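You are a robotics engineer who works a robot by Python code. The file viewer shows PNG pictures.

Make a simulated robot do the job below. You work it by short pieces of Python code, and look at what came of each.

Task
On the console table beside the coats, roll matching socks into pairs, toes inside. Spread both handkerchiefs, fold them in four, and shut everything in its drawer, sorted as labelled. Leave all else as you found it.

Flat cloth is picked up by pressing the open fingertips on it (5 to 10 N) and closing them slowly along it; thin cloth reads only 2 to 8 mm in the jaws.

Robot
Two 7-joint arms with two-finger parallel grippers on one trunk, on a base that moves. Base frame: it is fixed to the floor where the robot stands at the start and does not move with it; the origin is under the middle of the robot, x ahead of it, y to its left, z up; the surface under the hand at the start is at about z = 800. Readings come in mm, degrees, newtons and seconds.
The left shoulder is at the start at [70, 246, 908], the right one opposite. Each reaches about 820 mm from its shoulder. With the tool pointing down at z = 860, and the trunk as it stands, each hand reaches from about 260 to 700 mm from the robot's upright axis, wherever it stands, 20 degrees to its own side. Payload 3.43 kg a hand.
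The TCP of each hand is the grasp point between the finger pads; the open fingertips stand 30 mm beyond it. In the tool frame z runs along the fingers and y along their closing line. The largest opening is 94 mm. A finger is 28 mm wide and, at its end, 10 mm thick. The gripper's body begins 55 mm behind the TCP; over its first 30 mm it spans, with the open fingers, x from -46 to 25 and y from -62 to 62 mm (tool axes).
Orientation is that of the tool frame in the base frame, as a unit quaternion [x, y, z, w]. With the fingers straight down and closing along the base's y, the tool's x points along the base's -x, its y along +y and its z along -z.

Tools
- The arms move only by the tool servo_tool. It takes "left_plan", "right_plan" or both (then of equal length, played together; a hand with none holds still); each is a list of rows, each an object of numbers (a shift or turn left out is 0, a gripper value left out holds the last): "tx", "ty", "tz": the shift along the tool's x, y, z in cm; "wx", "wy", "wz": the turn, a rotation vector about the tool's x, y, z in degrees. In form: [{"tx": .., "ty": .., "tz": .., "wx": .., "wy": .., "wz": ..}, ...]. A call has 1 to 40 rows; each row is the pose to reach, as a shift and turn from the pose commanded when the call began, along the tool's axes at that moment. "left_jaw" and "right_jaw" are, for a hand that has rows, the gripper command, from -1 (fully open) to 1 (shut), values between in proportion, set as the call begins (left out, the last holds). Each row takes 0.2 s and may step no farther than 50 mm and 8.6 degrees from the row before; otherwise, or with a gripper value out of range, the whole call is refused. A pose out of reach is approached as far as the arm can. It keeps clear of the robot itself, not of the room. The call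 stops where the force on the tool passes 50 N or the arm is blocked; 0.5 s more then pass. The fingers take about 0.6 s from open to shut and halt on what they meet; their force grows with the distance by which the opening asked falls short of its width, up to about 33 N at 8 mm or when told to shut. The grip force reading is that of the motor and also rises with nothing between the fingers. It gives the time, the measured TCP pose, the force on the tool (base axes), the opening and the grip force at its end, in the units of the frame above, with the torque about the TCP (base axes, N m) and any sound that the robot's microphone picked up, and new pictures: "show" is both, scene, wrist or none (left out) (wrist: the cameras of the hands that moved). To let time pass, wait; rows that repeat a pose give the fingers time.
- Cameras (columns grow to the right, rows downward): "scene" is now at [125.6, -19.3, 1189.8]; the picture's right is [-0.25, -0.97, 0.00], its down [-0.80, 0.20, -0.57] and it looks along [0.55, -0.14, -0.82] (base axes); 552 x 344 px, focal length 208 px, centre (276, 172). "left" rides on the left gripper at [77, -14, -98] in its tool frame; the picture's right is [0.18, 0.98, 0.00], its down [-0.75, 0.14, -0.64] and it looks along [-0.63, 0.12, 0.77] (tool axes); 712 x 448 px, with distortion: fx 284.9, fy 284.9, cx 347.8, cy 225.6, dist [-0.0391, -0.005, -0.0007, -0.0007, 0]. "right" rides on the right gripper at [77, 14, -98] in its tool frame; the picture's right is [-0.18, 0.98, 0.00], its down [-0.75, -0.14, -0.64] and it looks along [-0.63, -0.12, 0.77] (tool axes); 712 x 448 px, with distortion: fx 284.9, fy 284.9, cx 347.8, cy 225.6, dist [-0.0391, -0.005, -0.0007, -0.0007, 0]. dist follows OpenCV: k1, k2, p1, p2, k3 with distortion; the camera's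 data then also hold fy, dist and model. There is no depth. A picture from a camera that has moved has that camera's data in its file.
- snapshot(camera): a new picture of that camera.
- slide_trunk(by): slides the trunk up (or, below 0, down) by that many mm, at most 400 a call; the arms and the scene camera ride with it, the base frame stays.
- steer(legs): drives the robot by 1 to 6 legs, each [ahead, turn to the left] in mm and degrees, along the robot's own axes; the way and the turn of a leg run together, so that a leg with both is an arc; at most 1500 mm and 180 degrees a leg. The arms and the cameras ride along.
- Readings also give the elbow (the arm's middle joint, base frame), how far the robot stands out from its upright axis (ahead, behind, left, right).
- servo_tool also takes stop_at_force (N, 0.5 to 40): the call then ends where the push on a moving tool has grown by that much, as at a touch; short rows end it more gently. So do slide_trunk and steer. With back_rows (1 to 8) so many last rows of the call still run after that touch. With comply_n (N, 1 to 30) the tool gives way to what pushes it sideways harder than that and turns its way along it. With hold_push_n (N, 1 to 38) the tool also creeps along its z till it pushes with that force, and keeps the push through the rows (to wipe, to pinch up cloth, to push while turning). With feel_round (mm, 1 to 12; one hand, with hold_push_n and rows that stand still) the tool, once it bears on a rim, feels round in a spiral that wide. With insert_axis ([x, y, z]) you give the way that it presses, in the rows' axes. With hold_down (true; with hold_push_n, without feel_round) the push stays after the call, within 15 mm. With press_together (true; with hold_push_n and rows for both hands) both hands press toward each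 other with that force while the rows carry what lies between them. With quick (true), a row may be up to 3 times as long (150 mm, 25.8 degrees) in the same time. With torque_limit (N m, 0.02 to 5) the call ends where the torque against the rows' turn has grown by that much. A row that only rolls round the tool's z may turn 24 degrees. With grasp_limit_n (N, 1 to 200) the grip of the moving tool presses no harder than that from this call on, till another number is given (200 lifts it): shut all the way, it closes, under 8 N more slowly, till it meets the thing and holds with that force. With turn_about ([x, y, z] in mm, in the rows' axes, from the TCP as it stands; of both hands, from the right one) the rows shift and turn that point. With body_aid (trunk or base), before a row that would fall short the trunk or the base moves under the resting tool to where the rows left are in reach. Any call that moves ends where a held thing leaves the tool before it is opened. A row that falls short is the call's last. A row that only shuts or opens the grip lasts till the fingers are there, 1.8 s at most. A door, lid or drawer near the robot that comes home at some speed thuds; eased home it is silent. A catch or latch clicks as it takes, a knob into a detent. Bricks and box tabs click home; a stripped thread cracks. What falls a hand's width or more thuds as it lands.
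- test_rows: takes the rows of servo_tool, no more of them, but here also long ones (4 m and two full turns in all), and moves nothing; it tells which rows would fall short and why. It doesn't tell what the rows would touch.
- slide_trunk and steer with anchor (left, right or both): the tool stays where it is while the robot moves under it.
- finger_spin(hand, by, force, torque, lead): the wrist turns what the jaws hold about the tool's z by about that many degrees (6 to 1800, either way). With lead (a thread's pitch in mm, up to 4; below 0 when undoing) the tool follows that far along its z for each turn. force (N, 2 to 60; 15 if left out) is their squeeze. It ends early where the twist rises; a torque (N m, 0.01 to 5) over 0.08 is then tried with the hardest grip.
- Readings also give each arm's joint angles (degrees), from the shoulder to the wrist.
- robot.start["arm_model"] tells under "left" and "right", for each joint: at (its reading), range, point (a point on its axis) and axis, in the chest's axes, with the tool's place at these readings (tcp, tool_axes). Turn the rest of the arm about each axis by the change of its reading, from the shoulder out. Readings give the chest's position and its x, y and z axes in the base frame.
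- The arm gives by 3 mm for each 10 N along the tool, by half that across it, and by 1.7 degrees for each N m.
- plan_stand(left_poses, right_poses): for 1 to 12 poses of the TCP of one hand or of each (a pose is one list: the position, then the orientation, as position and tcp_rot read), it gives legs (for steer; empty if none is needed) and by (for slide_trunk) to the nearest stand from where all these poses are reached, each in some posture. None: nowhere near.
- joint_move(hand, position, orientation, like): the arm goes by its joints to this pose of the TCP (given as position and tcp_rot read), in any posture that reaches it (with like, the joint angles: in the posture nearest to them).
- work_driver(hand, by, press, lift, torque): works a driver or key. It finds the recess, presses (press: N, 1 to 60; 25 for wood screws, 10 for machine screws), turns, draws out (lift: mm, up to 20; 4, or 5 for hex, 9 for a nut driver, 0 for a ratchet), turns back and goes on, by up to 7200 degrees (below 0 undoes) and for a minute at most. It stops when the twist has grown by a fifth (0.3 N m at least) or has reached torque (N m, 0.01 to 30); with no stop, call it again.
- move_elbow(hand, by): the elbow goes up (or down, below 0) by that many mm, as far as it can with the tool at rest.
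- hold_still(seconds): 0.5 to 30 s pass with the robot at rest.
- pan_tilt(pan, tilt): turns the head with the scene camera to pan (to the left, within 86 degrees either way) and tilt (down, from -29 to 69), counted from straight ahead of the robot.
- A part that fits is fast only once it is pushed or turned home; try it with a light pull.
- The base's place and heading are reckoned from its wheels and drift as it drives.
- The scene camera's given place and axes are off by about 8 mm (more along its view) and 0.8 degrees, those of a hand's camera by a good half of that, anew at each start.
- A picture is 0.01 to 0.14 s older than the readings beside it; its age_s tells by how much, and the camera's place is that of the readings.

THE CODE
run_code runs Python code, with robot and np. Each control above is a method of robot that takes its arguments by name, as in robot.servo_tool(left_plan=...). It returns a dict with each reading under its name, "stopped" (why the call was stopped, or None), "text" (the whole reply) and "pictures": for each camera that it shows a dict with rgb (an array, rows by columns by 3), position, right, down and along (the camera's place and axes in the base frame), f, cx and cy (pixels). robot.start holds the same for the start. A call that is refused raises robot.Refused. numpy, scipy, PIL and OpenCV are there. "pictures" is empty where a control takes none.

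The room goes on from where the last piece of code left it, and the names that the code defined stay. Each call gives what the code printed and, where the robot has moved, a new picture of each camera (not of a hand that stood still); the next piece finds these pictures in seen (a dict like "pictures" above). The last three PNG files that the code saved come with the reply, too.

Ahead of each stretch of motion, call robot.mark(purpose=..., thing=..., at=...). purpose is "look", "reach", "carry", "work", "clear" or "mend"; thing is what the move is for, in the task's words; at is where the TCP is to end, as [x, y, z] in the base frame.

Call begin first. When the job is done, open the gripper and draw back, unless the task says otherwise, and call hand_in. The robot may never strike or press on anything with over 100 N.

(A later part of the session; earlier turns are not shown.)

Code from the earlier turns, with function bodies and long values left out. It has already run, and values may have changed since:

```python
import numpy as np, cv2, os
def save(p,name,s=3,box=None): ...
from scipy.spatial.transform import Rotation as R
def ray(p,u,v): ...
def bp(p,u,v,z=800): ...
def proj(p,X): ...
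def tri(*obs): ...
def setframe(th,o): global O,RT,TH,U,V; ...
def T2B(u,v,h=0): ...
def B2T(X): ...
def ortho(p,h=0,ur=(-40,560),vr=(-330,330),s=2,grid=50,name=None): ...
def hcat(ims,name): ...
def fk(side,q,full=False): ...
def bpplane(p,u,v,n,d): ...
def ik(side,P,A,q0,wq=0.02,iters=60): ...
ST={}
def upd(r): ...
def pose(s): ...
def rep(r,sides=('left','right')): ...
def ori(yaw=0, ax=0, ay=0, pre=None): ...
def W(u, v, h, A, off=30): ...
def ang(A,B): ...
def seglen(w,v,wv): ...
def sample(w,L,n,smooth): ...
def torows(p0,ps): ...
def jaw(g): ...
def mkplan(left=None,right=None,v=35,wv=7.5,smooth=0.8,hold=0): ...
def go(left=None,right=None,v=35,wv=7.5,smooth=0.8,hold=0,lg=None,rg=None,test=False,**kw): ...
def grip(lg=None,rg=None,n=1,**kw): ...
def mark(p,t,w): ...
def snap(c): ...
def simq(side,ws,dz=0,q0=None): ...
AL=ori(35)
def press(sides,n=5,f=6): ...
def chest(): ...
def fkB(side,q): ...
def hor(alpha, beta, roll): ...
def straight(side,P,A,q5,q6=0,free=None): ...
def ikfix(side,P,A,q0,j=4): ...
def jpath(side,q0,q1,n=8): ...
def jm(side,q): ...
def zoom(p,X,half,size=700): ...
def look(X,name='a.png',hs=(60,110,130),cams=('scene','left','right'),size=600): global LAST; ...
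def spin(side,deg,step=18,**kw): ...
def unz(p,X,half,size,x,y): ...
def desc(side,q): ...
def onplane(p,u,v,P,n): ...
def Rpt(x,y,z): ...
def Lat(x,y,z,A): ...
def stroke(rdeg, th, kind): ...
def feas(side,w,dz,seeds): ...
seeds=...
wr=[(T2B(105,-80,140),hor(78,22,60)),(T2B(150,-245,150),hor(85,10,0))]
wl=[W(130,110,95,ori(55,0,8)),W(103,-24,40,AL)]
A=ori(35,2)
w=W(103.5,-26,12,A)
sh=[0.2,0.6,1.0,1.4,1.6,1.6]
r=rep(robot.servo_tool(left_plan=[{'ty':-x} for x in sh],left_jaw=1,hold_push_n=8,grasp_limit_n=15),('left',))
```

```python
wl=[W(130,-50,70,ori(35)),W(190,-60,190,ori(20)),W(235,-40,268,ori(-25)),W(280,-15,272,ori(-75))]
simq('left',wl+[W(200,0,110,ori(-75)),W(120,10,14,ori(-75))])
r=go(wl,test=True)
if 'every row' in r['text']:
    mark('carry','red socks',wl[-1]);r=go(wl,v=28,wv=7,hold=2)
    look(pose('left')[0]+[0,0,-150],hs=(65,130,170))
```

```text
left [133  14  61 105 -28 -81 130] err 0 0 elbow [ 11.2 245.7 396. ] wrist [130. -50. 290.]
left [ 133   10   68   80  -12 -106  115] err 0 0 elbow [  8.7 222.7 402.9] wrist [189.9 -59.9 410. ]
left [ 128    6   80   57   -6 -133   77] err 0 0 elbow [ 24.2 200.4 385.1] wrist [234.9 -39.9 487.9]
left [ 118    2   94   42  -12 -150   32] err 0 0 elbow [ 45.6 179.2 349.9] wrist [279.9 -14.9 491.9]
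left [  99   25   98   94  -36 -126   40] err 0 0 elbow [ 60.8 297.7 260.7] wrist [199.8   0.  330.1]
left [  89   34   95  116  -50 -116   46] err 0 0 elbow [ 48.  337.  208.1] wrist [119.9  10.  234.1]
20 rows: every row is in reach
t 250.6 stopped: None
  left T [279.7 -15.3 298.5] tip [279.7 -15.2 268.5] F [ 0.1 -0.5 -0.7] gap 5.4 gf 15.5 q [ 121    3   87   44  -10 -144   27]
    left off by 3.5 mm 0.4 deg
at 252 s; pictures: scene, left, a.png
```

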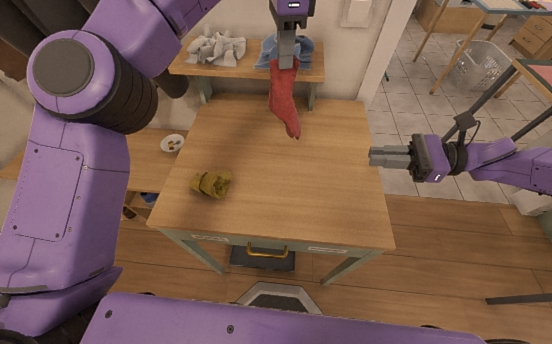

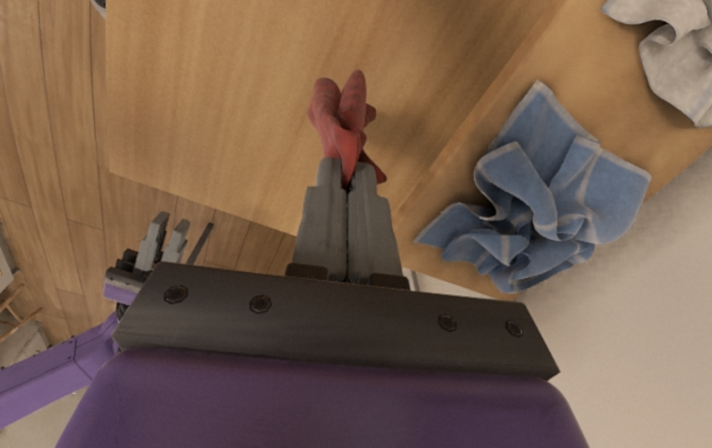

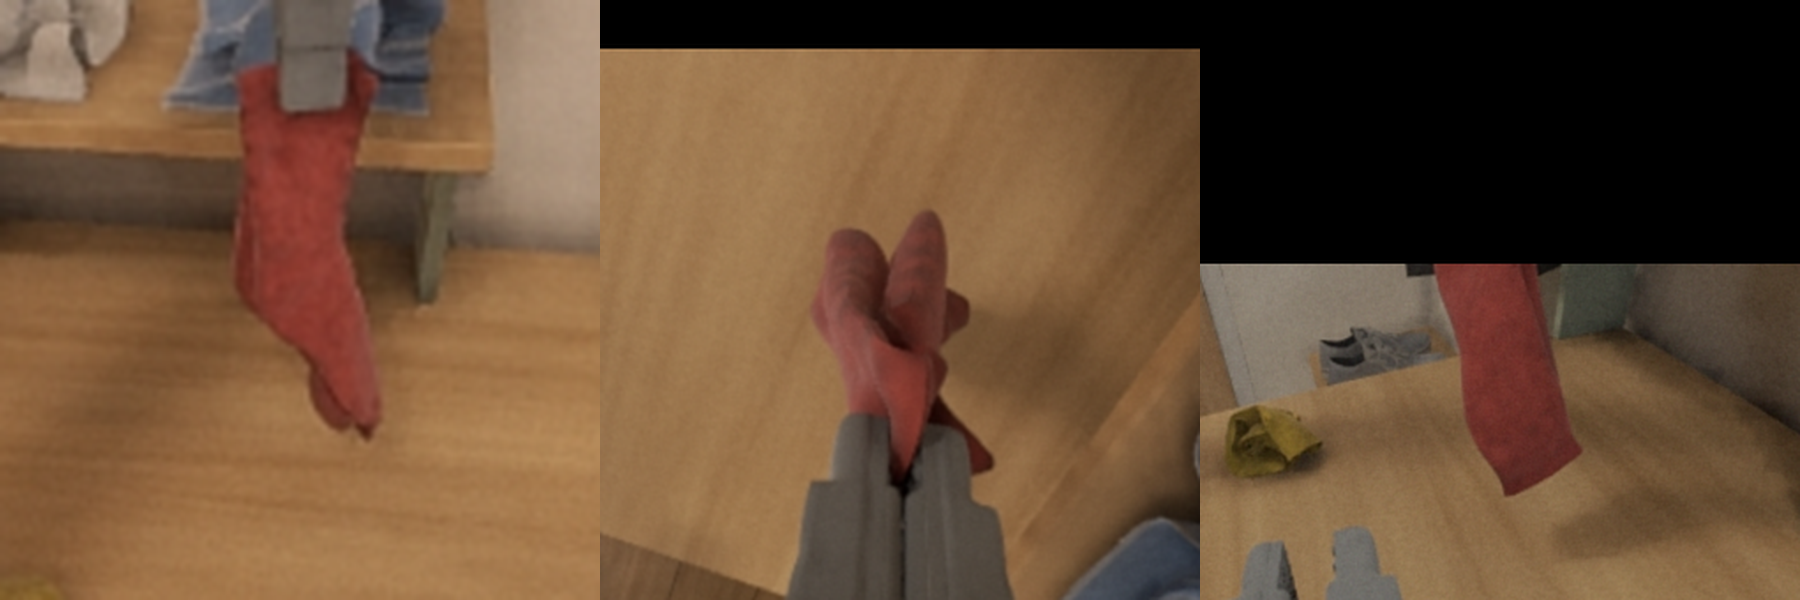

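```python
Xc=pose('left')[0]+[0,0,-150]
a=unz(LAST['right'],Xc,170,600,305,495);b=unz(LAST['right'],Xc,170,600,381,452)
for nm,px in (('a',a),('b',b)):
    for sp in ((370,438),(380,415),(340,428),(312,390)):
        s=unz(LAST['scene'],Xc,65,600,*sp);X,e=tri((LAST['right'],*px),(LAST['scene'],*s));print(nm,sp,B2T(X),round(e[0],1))
Lp=LAST['left'];hcat([ortho(Lp,h=200,ur=(360,580),vr=(-130,130),s=3.5,grid=20)[0],zoom(LAST['scene'],Xc-[0,0,60],30,770)],'a.png')
```

```text
a (370, 438) [272.8 -60.1  52.4] 0.3
a (380, 415) [274.4 -66.1  62.1] 6.4
a (340, 428) [283.2 -41.7  42.8] 3.9
a (312, 390) [297.9 -24.8  42.4] 17.1
b (370, 438) [301.3 -60.4  55.5] 22.9
b (380, 415) [304.2 -65.2  63.3] 15.5
b (340, 428) [315.2 -40.7  44.6] 20.2
b (312, 390) [336.5 -19.8  39.6] 8.0
at 252 s; pictures: a.png
```

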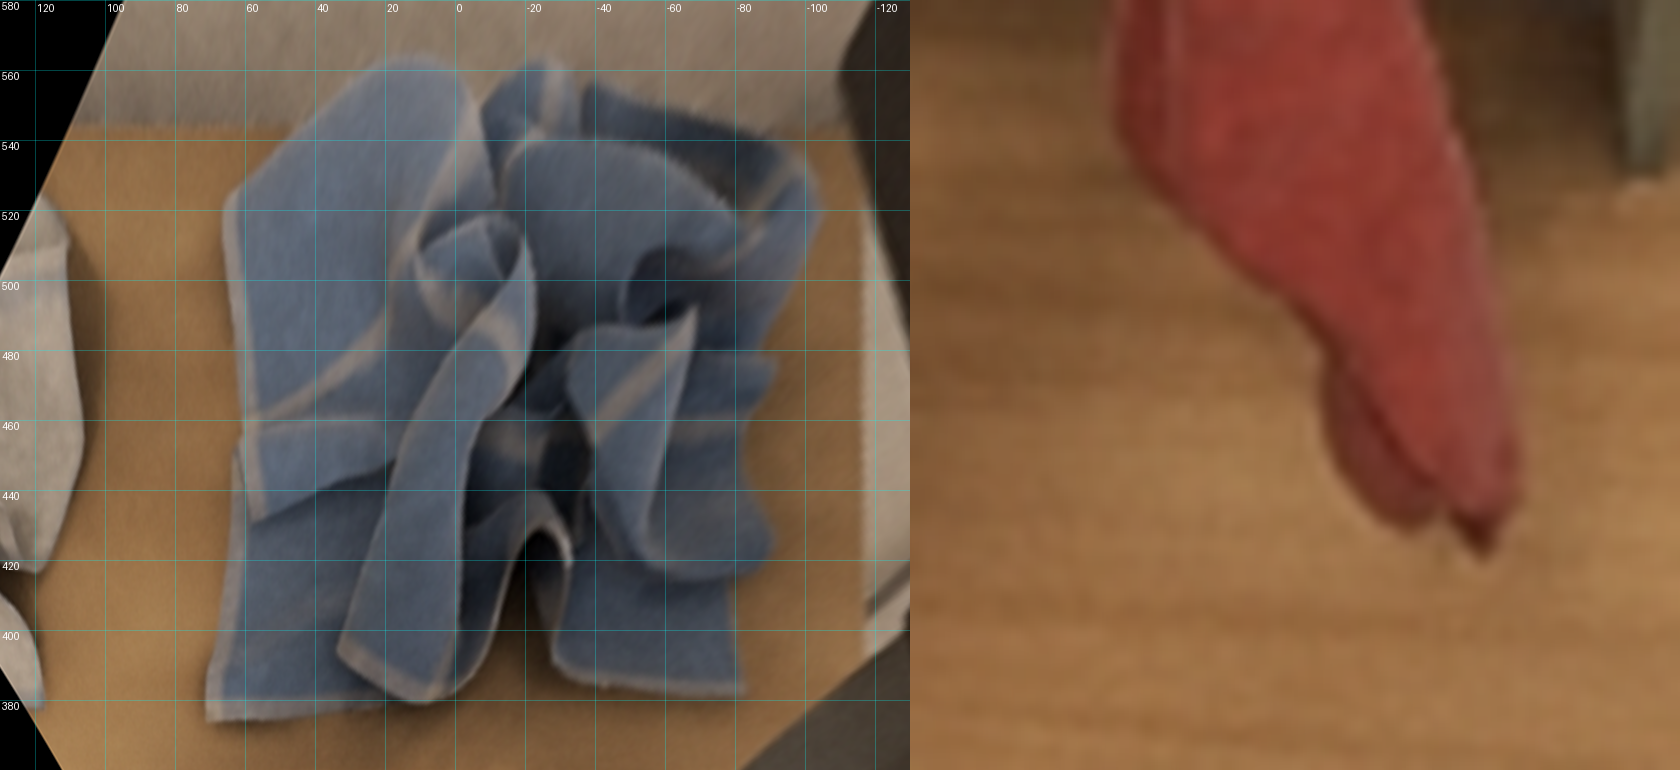

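```python
wl=[W(266,170,232,ori(-80)),W(260,150,208,ori(-80)),W(240,70,192,ori(-72)),W(215,8,140,ori(-45)),W(198,-48,82,ori(-5)),W(212,-92,34,ori(28))]
simq('left',wl)
r=go(wl,test=True)
if 'every row' in r['text']:
    mark('carry','red socks',wl[-1]);r=go(wl,v=25,wv=7)
    look(T2B(215,-10,10),hs=(75,200,130))
```

```text
left [ 117   37   90   75  -16 -144   18] err 0 0 elbow [ 13.9 351.4 324.2] wrist [265.9 170.  452. ]
left [ 114   37   91   79  -20 -140   19] err 0 0 elbow [ 18.6 352.7 312.3] wrist [260. 150. 428.]
left [ 114   30   90   83  -22 -131   31] err 0 0 elbow [ 34.1 319.1 320.6] wrist [240.  70. 412.]
left [ 115   25   83   89  -29 -116   57] err 0 0 elbow [ 43.4 294.3 323.4] wrist [215.   8. 360.]
left [117  16  74  90 -34 -99  94] err 0 0 elbow [ 50.8 252.2 333.1] wrist [198. -48. 302.]
left [116   5  66  81 -34 -89 121] err 0 0 elbow [ 58.1 197.1 327.9] wrist [212. -92. 254.]
24 rows: every row is in reach
t 257.7 stopped: None
  left T [211.5 -91.4  64.3] tip [211.4 -91.3  34.3] F [ 0.6  0.5 -0.3] gap 5.2 gf 15.0 q [117   4  64  81 -32 -89 120]
at 258 s; pictures: scene, left, a.png
```

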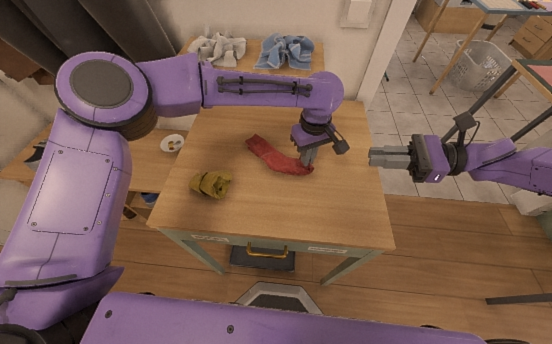

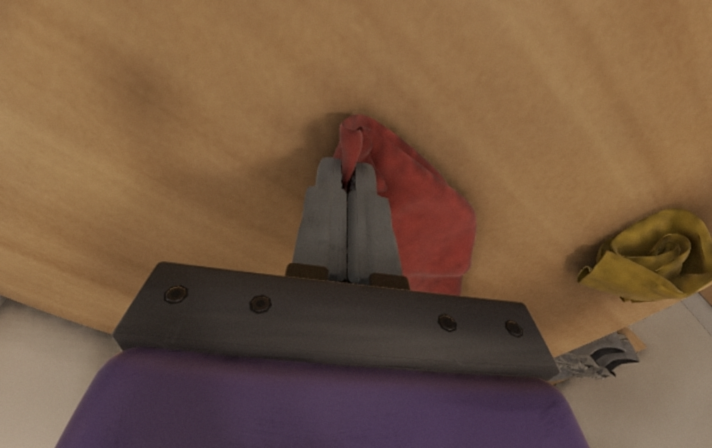

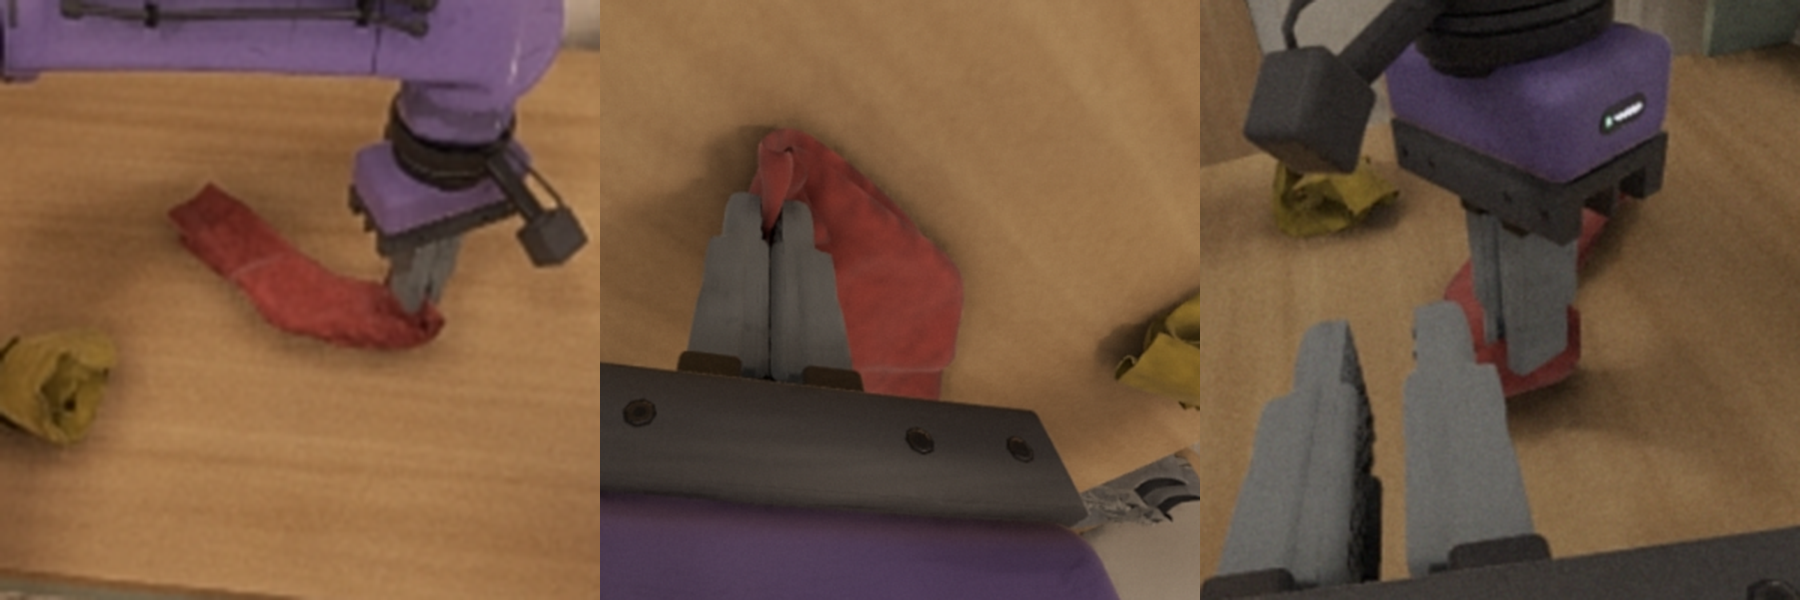

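```python
ortho(LAST['scene'],h=8,ur=(100,350),vr=(-170,170),s=3,grid=20,name='b.png')
def piv(rdeg,th,u,v,h,kind='yp',py=13):
    # pose with the front finger's outer tip corner at u,v,h
    A=stroke(rdeg,th,kind);f=RT@np.array([np.cos(np.radians(rdeg)),np.sin(np.radians(rdeg)),0])
    A0=stroke(rdeg,0,kind);sg=np.sign(A0[:,1]@f)
    return (T2B(u,v,h)-30*A[:,2]-sg*py*A[:,1],A)
print(ang(stroke(118,0,'yp'),ori(28)))
wl=[W(208,-108,22,stroke(100,0,'yp')),W(208,-116,11,stroke(97,0,'yp'))]
mark('work','red socks',wl[-1]);r=go(wl,v=10)
r=press(('left',),3,3)
look(pose('left')[0]+[0,0,-25],hs=(45,110,70))
```

```text
8.70461619215904e-15
t 259.6 stopped: None
  left T [ 208.3 -115.9   41.6] tip [ 208.3 -116.1   11.6] F [1.  0.7 1.5] gap 5.2 gf 14.4 q [111   2  68  78 -38 -89 103]
t 260.3 stopped: None
  left T [ 208.3 -116.1   41.2] tip [ 208.4 -116.2   11.2] F [0.8 0.8 1.9] gap 5.2 gf 14.9 q [111   2  68  78 -38 -89 103]
at 260 s; pictures: scene, left, b.png, a.png
```

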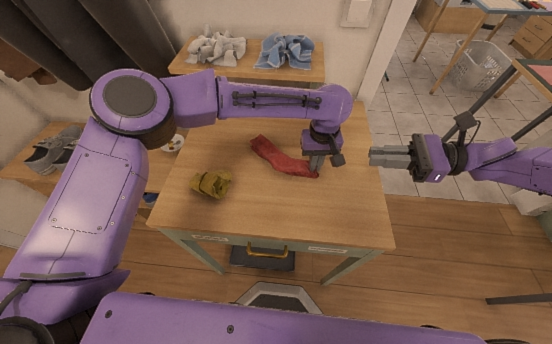

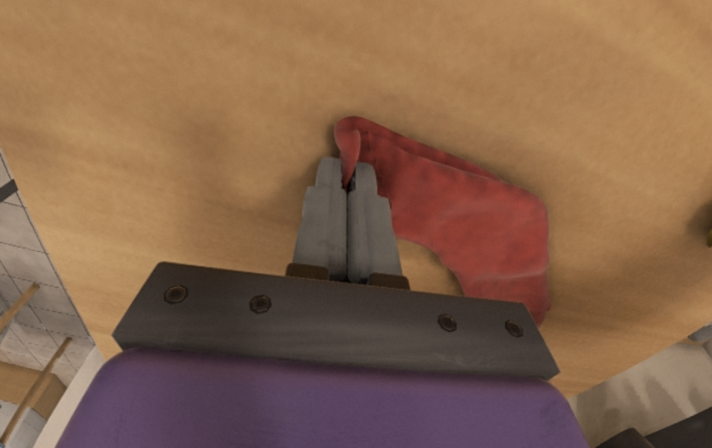

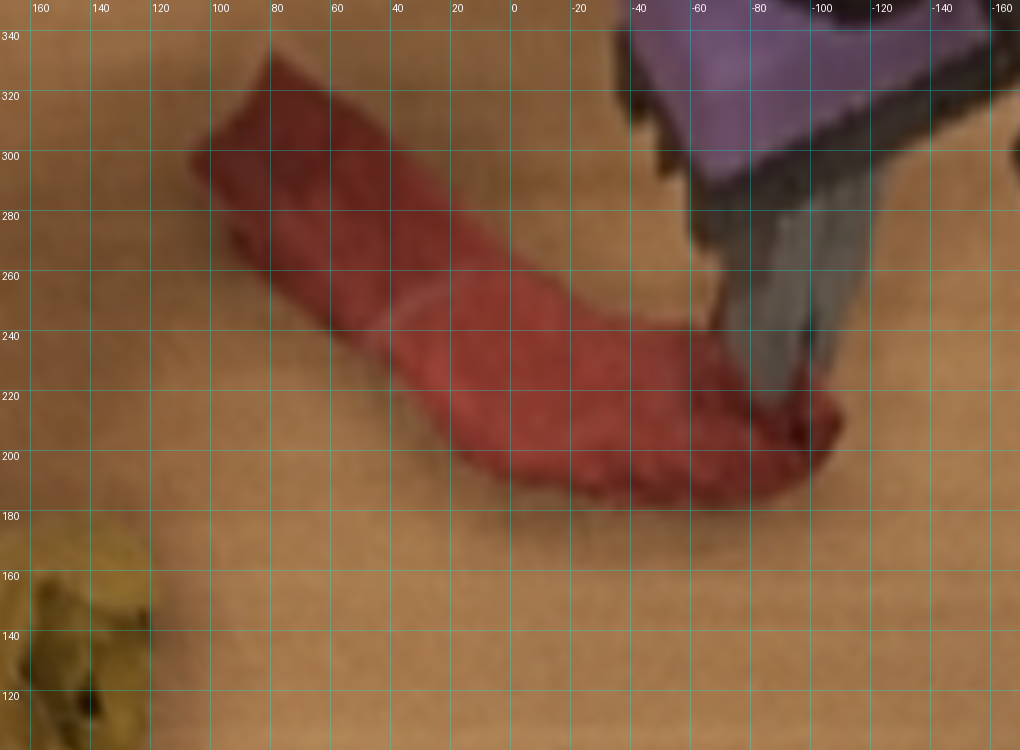

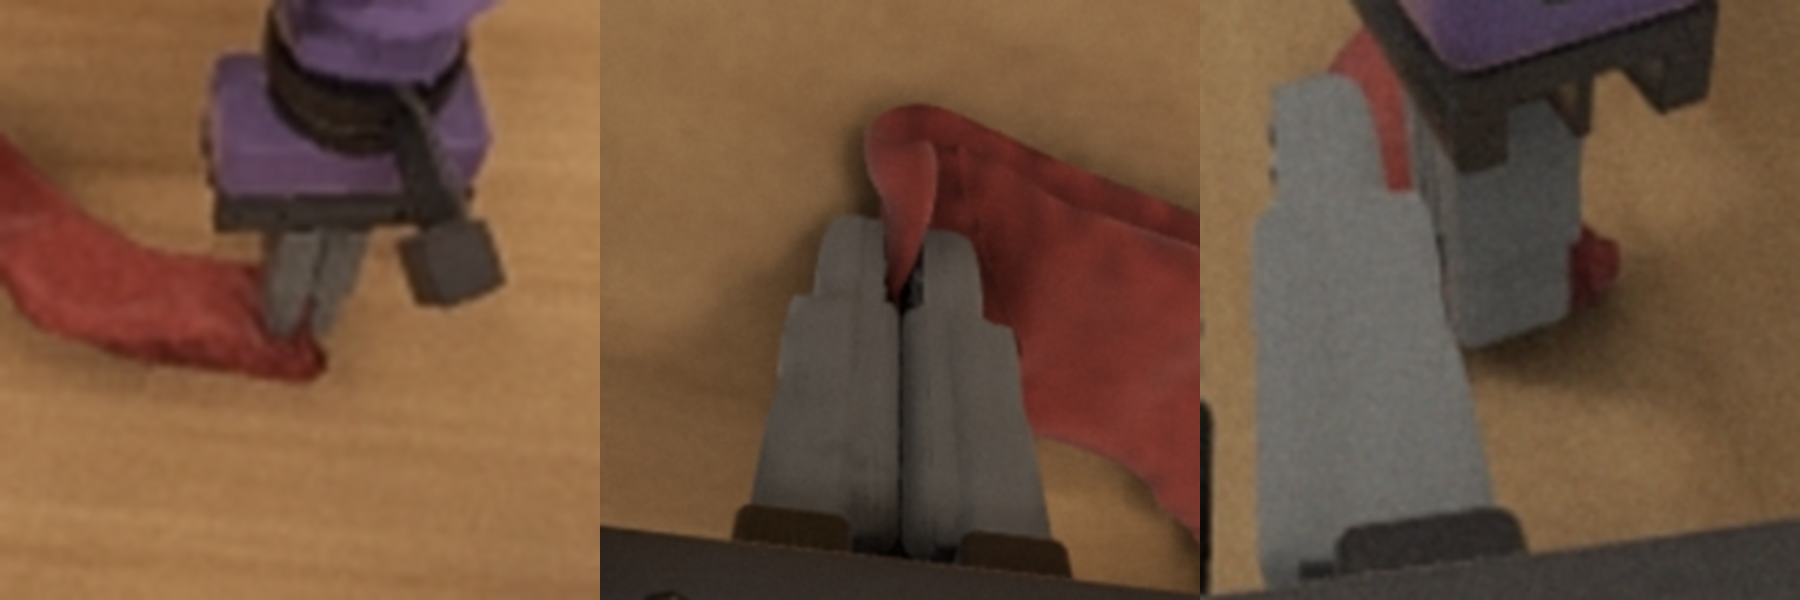

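```python
wl=[piv(97-5*t,62*t,207,-103,10.5-1.5*t,py=12) for t in (0.25,0.5,0.75,1)]
simq('left',wl)
r=go(wl,test=True)
if 'every row' in r['text']:
    mark('work','red socks',wl[-1]);r=go(wl,wv=7,smooth=0.3)
    P,A=pose('left');look(P+25*A[:,2],hs=(45,110,90))
```

```text
left [108  14  72  90 -48 -73  96] err 0 0 elbow [ 67.9 244.8 290.1] wrist [202.3 -56.  225.3]
left [101  26  76  98 -55 -59  86] err 0 0 elbow [ 60.6 301.  257.7] wrist [198.9  -0.3 204.5]
left [ 91  35  82 103 -57 -46  72] err 0 0 elbow [ 45.  343.7 212.1] wrist [198.4  48.1 169.5]
left [ 76  41  92 103 -49 -39  50] err 0 0 elbow [ 22.5 368.5 154.6] wrist [200.4  85.5 122.9]
10 rows: every row is in reach
t 263.1 stopped: None
  left T [206.3 -81.9  34.3] tip [ 207.2 -108.4   20.2] F [ 0.1 -2.3  2.2] gap 4.9 gf 13.8 q [ 76  41  92 103 -49 -39  50]
at 266 s; pictures: scene, left, a.png
```

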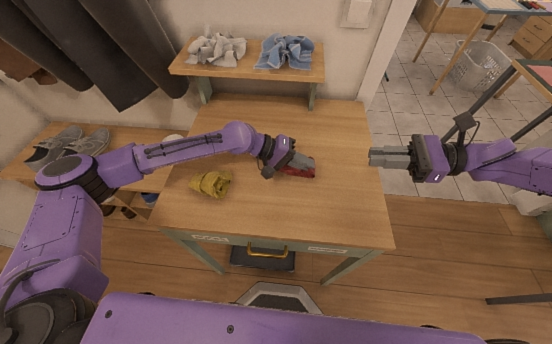

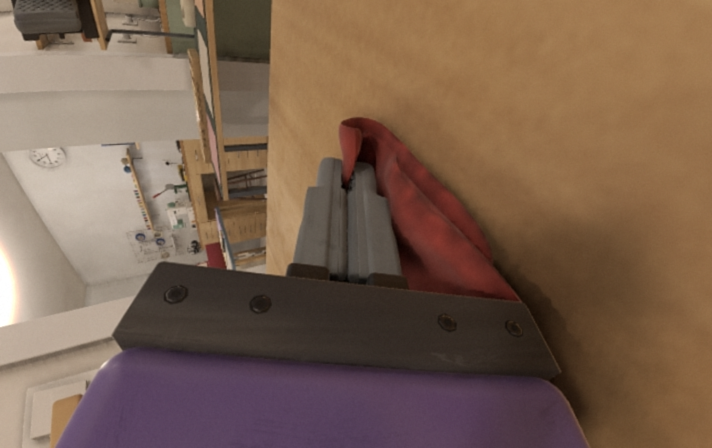

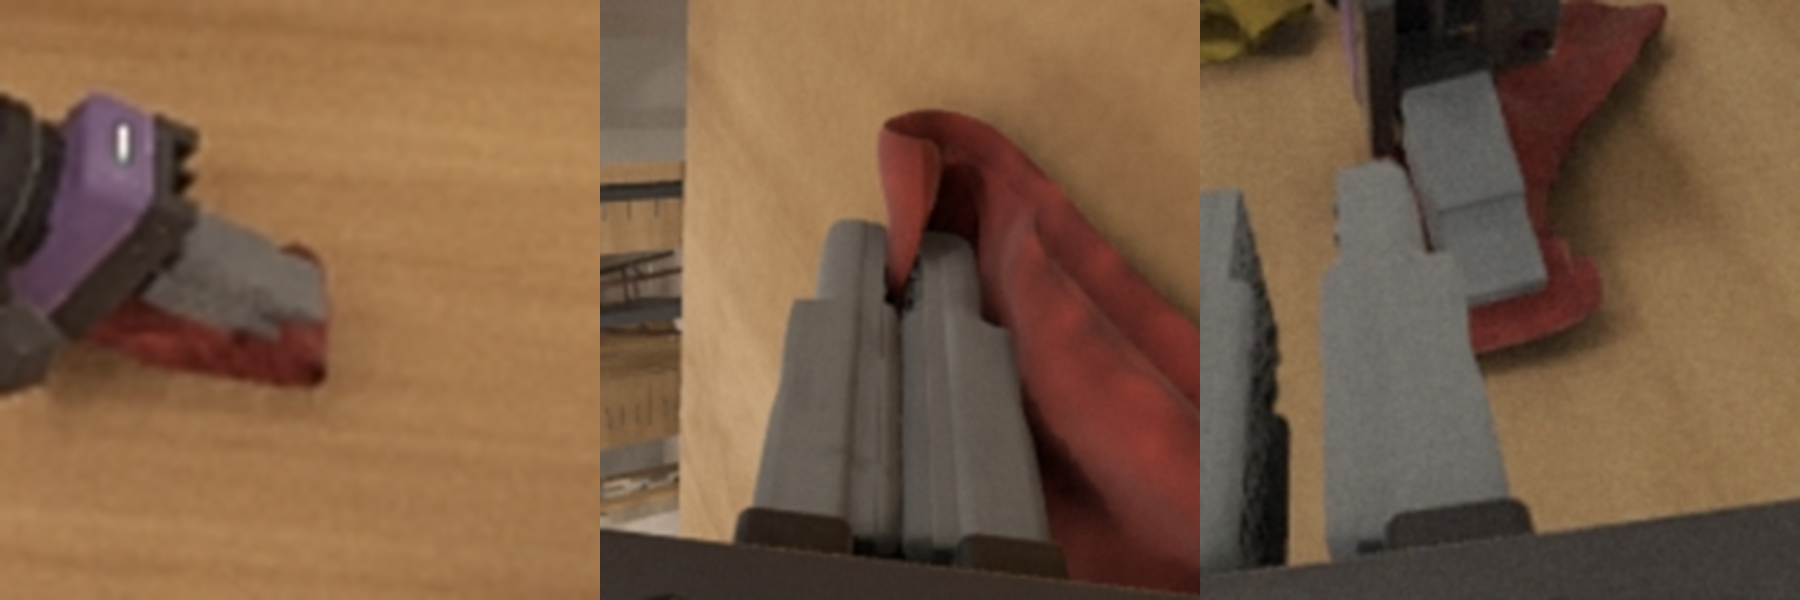

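```python
for kind,q0 in (('cf',[120,30,60,110,110,40,0]),('cr',[120,30,60,110,-50,-40,0])):
  for rd in (92,70):
    q=np.array(q0,float)
    for th in (-60,-45,-20,0,20,40,50):
        w=W(207,-100,16,stroke(rd,th,kind),24);C,CA=chest();q,e,ea=ik('right',CA.T@(w[0]-C),CA.T@w[1],q,iters=200)
        print(kind,rd,th,np.round(q).astype(int),round(e),round(ea),B2T(CA@fk('right',q,True)[2][3]+C))
```

```text
cf 92 -60 [ 86  55  80 103 130  51 -88] 0 0 [ -23.5 -512.2  194.6]
cf 92 -45 [ 99  50  72 105 116  54 -72] 0 0 [  -7.  -496.4  236.6]
cf 92 -20 [114  35  62 103 101  67 -56] 0 0 [  22.3 -438.2  303.5]
cf 92 0 [121  20  57  97  96  80 -53] 0 0 [  37.2 -367.   342.7]
cf 92 20 [124   3  51  87  92  95 -56] 0 0 [  39.6 -283.   359. ]
cf 92 40 [124 -15  42  76  89 110 -64] 0 0 [  28.9 -197.4  346.7]
cf 92 50 [118 -20  42  69  77 124 -71] 0 0 [  32.8 -175.   319.2]
cf 70 -60 [ 97  61  67 120 115  20 -45] 0 0 [ -48.3 -531.6  221.4]
cf 70 -45 [115  51  55 118 104  30 -28] 0 0 [ -23.9 -502.7  280.7]
cf 70 -20 [124  32  52 109 103  54 -25] 0 0 [   9.5 -428.2  342.8]
cf 70 0 [126  16  50  97 105  74 -32] 0 0 [  28.2 -349.7  366.4]
cf 70 20 [125  -2  45  81 105  96 -44] 0 0 [  36.3 -262.5  362.1]
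cf 70 40 [120 -20  33  62 101 120 -62] 0 0 [  32.4 -178.2  323.6]
cf 70 50 [108 -20  42  51  66 148 -79] 0 0 [  48.1 -175.2  272.9]
cr 92 -60 [ 85  55  82 103 -24 -51 -61] 0 0 [ -24.1 -512.4  192. ]
cr 92 -45 [ 98  50  73 105 -36 -55 -42] 0 0 [  -7.2 -496.9  233.6]
cr 92 -20 [113  36  64 103 -43 -68 -18] 0 0 [  22.8 -440.   299. ]
cr 92 0 [119  20  59  97 -40 -82  -6] 0 0 [  39.  -370.4  337.1]
cr 92 20 [122   4  53  87 -32 -97   3] 0 0 [  43.6 -289.2  352.1]
cr 92 40 [ 121  -13   46   76  -22 -114   11] 0 0 [  36.9 -208.1  338.9]
cr 92 50 [ 118  -20   42   69  -17 -124   15] 0 0 [  32.8 -175.   319.2]
cr 70 -60 [ 97  61  67 120 -55 -20 -36] 0 0 [ -48.2 -531.6  221.6]
cr 70 -45 [115  51  55 118 -61 -30 -13] 0 0 [ -23.9 -502.5  281.2]
cr 70 -20 [124  32  52 109 -48 -54   3] 0 0 [   9.5 -428.2  342.8]
cr 70 0 [126  16  51  97 -34 -75  10] 0 0 [  29.3 -351.7  364.1]
cr 70 20 [124   0  47  81 -19 -97  16] 0 0 [  40.3 -269.1  356.4]
cr 70 40 [ 117  -17   39   62   -2 -123   24] 0 0 [  40.9 -191.3  316.8]
cr 70 50 [ 108  -20   42   51    6 -148   40] 0 0 [  48.1 -175.2  272.8]
at 266 s; pictures: none, as the robot has not moved
```

```python
P,A=pose('left');Bc=P+22*A[:,2];print('bundle',B2T(Bc))
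A0=stroke(92,-58,'cf');wpre=(Bc-24*A0[:,2]-75*A0[:,2],A0)
C,CA=chest();qpre,e,ea=ik('right',CA.T@(wpre[0]-C),CA.T@wpre[1],[95,62,75,105,130,51,-88],iters=200);print(qpre,e)
qs=np.array([120,62,55,105,-120,5,-130.]);qs2=np.array([115,62,58,105,125,15,-40.])
jpath('right',ST['right_joint angles'],qs,4);jpath('right',qs,qs2,6);jpath('right',qs2,qpre,3)
```

```text
bundle [ 206.9 -101.3   24. ]
[ 97.2  63.   75.7 104.  130.5  62.6 -92.5] 0.00662643239406253
[ 162   51   -4  118 -164   72 -147] tip [ 152.2 -215.8  145.6] cam [ 155.9 -327.1  256.4] wrist [ 132.7 -431.6  183.6] z [  9.  98. -17.]
[ 151   54   11  115 -153   55 -143] tip [ 215.6 -187.9  153.1] cam [ 196.3 -299.3  262.1] wrist [ 159.7 -398.   186.6] z [ 25.  96. -15.]
[ 141   57   25  112 -142   38 -138] tip [ 276.9 -176.4  167.8] cam [ 236.5 -286.3  272.6] wrist [ 180.8 -372.6  193.7] z [ 44.  89. -12.]
[ 130   59   40  108 -131   22 -134] tip [ 332.5 -186.9  182.3] cam [ 275.3 -292.2  283.9] wrist [ 197.5 -359.1  204.9] z [ 61.  78. -10.]
[ 120   62   55  105 -120    5 -130] tip [ 377.6 -219.   189.4] cam [ 310.  -317.9  291.1] wrist [ 210.9 -359.6  218.8] z [ 76.  64. -13.]
[ 120   62   55  105 -120    5 -130] tip [ 377.6 -219.   189.4] cam [ 310.  -317.9  291.1] wrist [ 210.9 -359.6  218.8] z [ 76.  64. -13.]
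[ 119   62   56  105  -79    7 -115] tip [ 385.1 -225.8  194.8] cam [ 339.3 -372.6  227.1] wrist [ 211.1 -358.8  215.6] z [79. 60. -9.]
[ 118   62   56  105  -38    8 -100] tip [ 395.1 -239.5  189.1] cam [ 318.3 -367.6  140.4] wrist [ 211.2 -357.9  212.5] z [ 84.  54. -11.]
[118  62  56 105   2  10 -85] tip [ 400.1 -251.7  168.6] cam [ 268.3 -307.8  104. ] wrist [ 211.3 -357.1  209.3] z [ 86.  48. -19.]
[117  62  57 105  43  12 -70] tip [ 393.6 -252.5  139.7] cam [ 236.7 -245.9  143.4] wrist [ 211.3 -356.2  206.2] z [ 83.  47. -30.]
[116  62  58 105  84  13 -55] tip [ 375.5 -237.2  116.6] cam [ 252.8 -233.3  214.6] wrist [ 211.4 -355.4  203.2] z [ 75.  54. -39.]
[115  62  58 105 125  15 -40] tip [ 353.2 -210.4  113.4] cam [ 301.2 -274.1  247.3] wrist [ 211.5 -354.6  200.1] z [ 64.  66. -39.]
[115  62  58 105 125  15 -40] tip [ 353.2 -210.4  113.4] cam [ 301.2 -274.1  247.3] wrist [ 211.5 -354.6  200.1] z [ 64.  66. -39.]
[109  62  64 105 127  31 -58] tip [ 312.3 -189.4   79.2] cam [ 285.3 -247.   222.9] wrist [ 213.2 -350.1  192.3] z [ 45.  73. -51.]
[103  63  70 104 129  47 -75] tip [ 262.5 -171.6   61.2] cam [ 258.3 -227.7  207.9] wrist [ 214.5 -347.3  184.6] z [ 22.  80. -56.]
[ 97  63  76 104 131  63 -93] tip [ 208.9 -159.8   60.5] cam [ 225.1 -220.1  204.7] wrist [ 215.4 -346.3  177.1] z [ -3.  85. -53.]
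at 266 s; pictures: none, as the robot has not moved
```

```python
qs=np.array([122,62,55,118,-110,8,-130.]);qs2=np.array([112,62,64,115,120,18,-50.])
jpath('right',ST['right_joint angles'],qs,2);jpath('right',qs,qs2,6);jpath('right',qs2,qpre,2)
mark('reach','red socks',wpre)
r=jm('right',qs)
if np.abs(np.array(ST['right_joint angles'])-qs).max()<40:
    r=jm('right',qs2)
    if np.abs(np.array(ST['right_joint angles'])-qs2).max()<40:
        r=go(right=[wpre],rg=76)
look(Bc,hs=(45,110,130))
```

```text
[ 162   51   -4  118 -164   72 -147] tip [ 152.2 -215.8  145.6] cam [ 155.9 -327.1  256.4] wrist [ 132.7 -431.6  183.6] z [  9.  98. -17.]
[ 142   57   25  118 -137   40 -138] tip [ 236.8 -141.1  174.3] cam [ 214.2 -263.2  270.5] wrist [ 157.  -345.6  188.6] z [36. 93. -7.]
[ 122   62   55  118 -110    8 -130] tip [ 292.7 -127.6  195.2] cam [ 261.4 -253.3  284. ] wrist [ 162.1 -303.2  217.6] z [ 59.  80. -10.]
[ 122   62   55  118 -110    8 -130] tip [ 292.7 -127.6  195.2] cam [ 261.4 -253.3  284. ] wrist [ 162.1 -303.2  217.6] z [ 59.  80. -10.]
[ 120   62   56  118  -72   10 -117] tip [ 309.9 -138.4  202.5] cam [ 293.4 -294.   217.2] wrist [ 164.3 -302.8  215.8] z [66. 75. -6.]
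[ 119   62   58  117  -33   11 -103] tip [ 328.  -154.5  194.7] cam [ 271.  -289.7  138.6] wrist [ 166.4 -302.5  213.9] z [73. 67. -9.]
[117  62  60 116   5  13 -90] tip [ 337.5 -167.5  171. ] cam [ 216.4 -244.2  106.7] wrist [ 168.5 -302.3  212. ] z [ 77.  61. -19.]
[115  62  61 116  43  15 -77] tip [ 331.4 -169.   140.5] cam [ 176.1 -192.8  141. ] wrist [ 170.7 -302.1  210.1] z [ 73.  60. -32.]
[114  62  62 116  82  16 -63] tip [ 310.1 -155.7  118.3] cam [ 182.8 -173.   208.7] wrist [ 172.8 -302.1  208.2] z [ 62.  67. -41.]
[112  62  64 115 120  18 -50] tip [ 282.8 -132.   118.2] cam [ 230.8 -195.   252.4] wrist [ 174.9 -302.3  206.2] z [ 49.  77. -40.]
[112  62  64 115 120  18 -50] tip [ 282.8 -132.   118.2] cam [ 230.8 -195.   252.4] wrist [ 174.9 -302.3  206.2] z [ 49.  77. -40.]
[105  62  70 109 125  40 -71] tip [ 253.4 -147.2   72.8] cam [ 235.2 -201.5  219.1] wrist [ 196.6 -322.3  193.2] z [ 26.  80. -55.]
[ 97  63  76 104 131  63 -93] tip [ 208.9 -159.8   60.5] cam [ 225.1 -220.1  204.7] wrist [ 215.4 -346.3  177.1] z [ -3.  85. -53.]
t 269.2 stopped: None
  right T [ 274.4 -151.   198.2] tip [ 292.3 -127.1  195.1] F [-1.7 -0.3  0.4] gap 13.0 gf 0.1 q [ 123   62   54  118 -109    8 -131]
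t 274.0 stopped: None
  right T [ 268.1 -155.5  128.7] tip [ 282.8 -132.3  116.7] F [-1.6 -0.9 -0.4] gap 13.0 gf 0.1 q [109  63  68 115 116  19 -48]
t 275.7 stopped: None
  right T [ 209.8 -185.1   76.5] tip [ 208.8 -159.6   60.7] F [-2.4 -0.2 -1.1] gap 76.0 gf 0.1 q [ 97  63  77 104 130  63 -92]
at 276 s; pictures: scene, right, a.png
```

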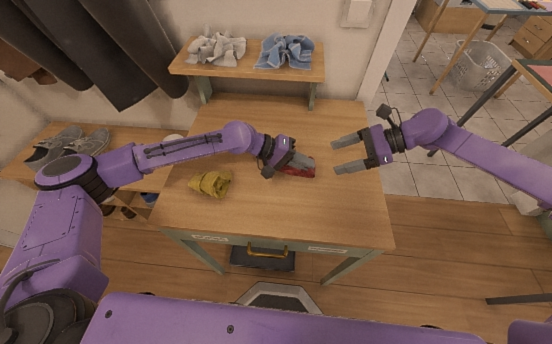

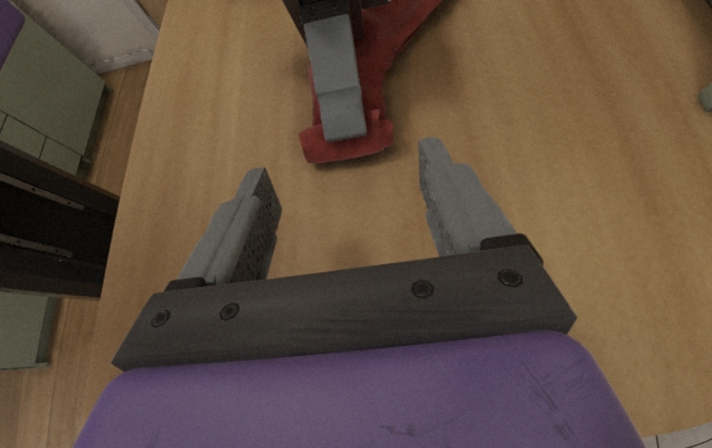

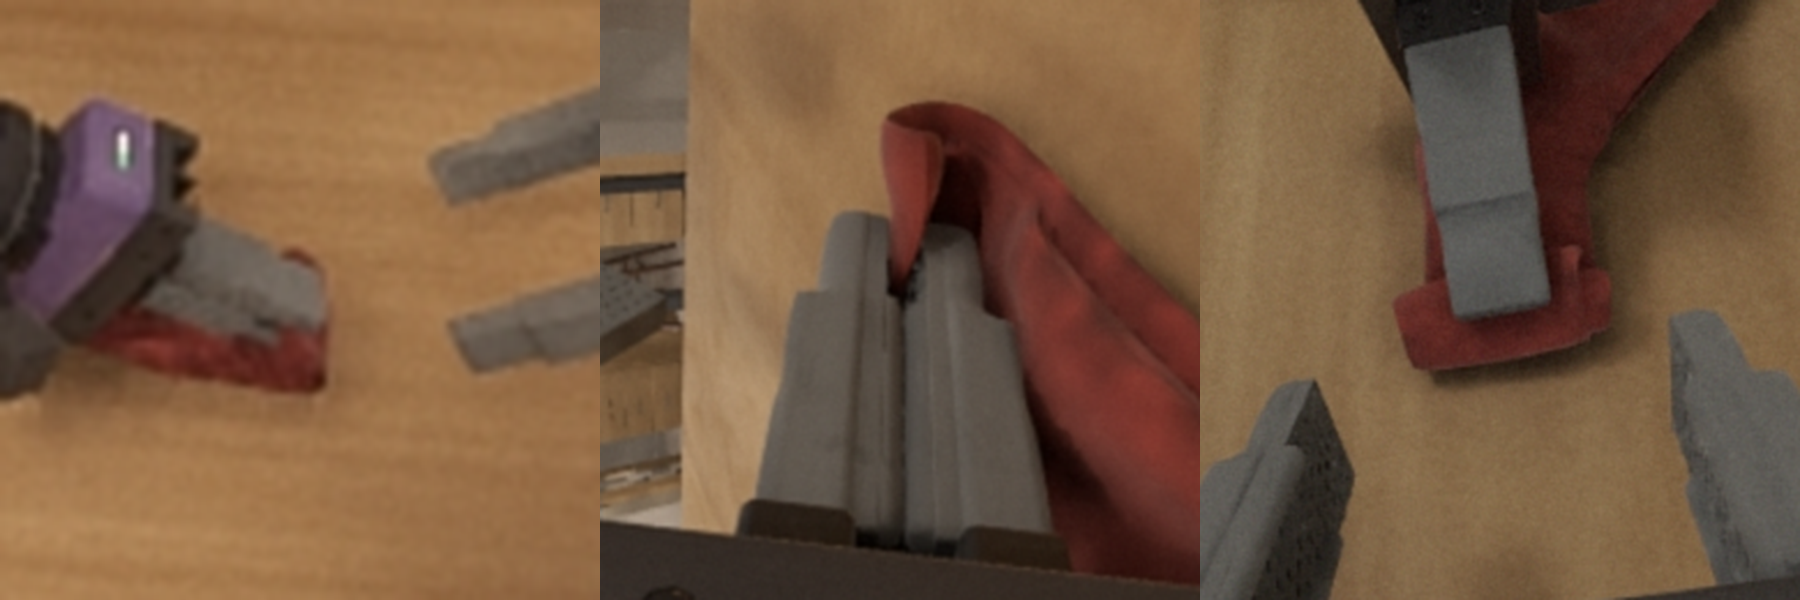

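```python
w=W(206,-104,22,A0,22)
r=go(right=[w],test=True)
if 'every row' in r['text']:
    mark('reach','red socks',w);r=go(right=[w],v=16)
    mark('work','red socks',w);r=grip(rg=47,n=2)
    look(Bc,hs=(45,110,130))
```

```text
4 rows: every row is in reach
t 277.6 stopped: None
  right T [ 206.8 -123.    33.2] tip [205.9 -97.6  17.4] F [-1.3 -1.2 -1.1] gap 76.0 gf 0.2 q [ 91  55  76 104 131  50 -87]
t 279.5 stopped: None
  right T [ 206.9 -122.7   33.5] tip [206.2 -97.3  17.5] F [-0.6 -0.5 -0.3] gap 47.3 gf 2.2 q [ 92  55  76 104 131  50 -87]
at 280 s; pictures: scene, right, a.png
```

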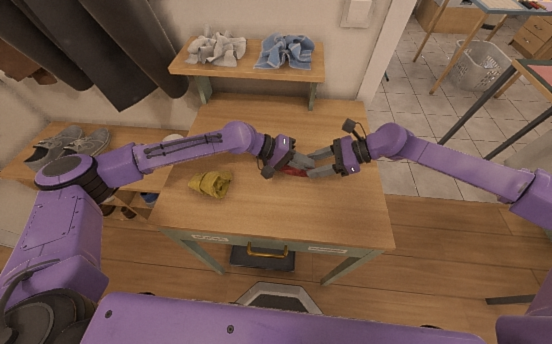

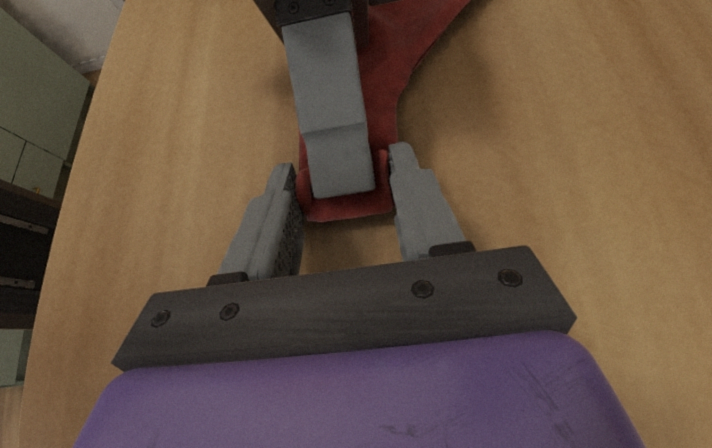

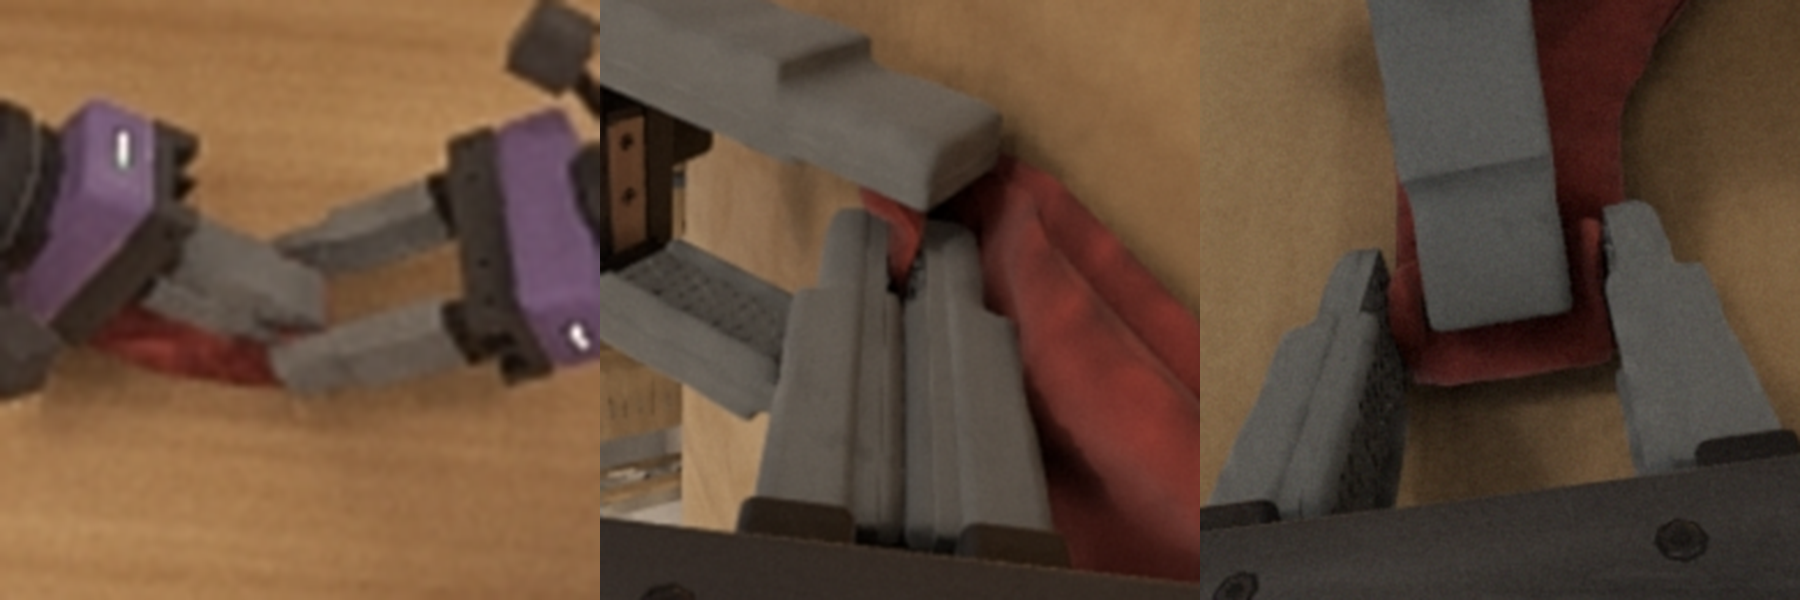

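```python
P,A=pose('left');mark('clear','red socks',W(170,150,120,A))
r=go([(P-5*A[:,1],A)],lg=15,v=10)
P,A=pose('left')
r=go([(P-40*A[:,2],A),W(175,150,125,stroke(100,50,'yp'))],v=30)
a=zoom(snap('right'),Bc,130,600)
def roll(rd0,rd1,th0,th1,p0,p1,n=5,kind='cf',off=22):
    return [W(*(np.array(p0)*(1-t)+np.array(p1)*t),stroke(rd0+(rd1-rd0)*t,th0+(th1-th0)*t,kind),off) for t in np.arange(1,n+1)/n]
ws=roll(92,90,-58,38,(206,-104,22),(206,-86,21))
r=go(right=ws,test=True)
if 'every row' in r['text']:
    mark('work','red socks',ws[-1]);r=go(right=ws,wv=8.2,smooth=0.3)
    X=T2B(206,-86,18);hcat([a,zoom(snap('right'),X,130,600),zoom(snap('scene'),X,40,600)],'a.png')
```

```text
t 280.5 stopped: None
  left T [206.  -83.6  38.1] tip [ 206.9 -110.2   24.1] F [ 1.  -1.5  1.9] gap 14.6 gf 0.1 q [ 76  41  92 104 -49 -39  50]
t 283.2 stopped: None
  left T [172.2 171.4 144.4] tip [176.2 148.8 125. ] F [ 0.6 -1.7 -0.5] gap 14.8 gf 0.1 q [ 94  82  95 117 -28 -74  60]
15 rows: every row is in reach
t 286.7 stopped: None
  right T [205.9 -71.7  38.4] tip [205.8 -90.2  14.8] F [4.6 0.5 0.4] gap 46.6 gf 0.2 q [124 -17  42  73  93 110 -64]
at 287 s; pictures: scene, right, left, a.png
```

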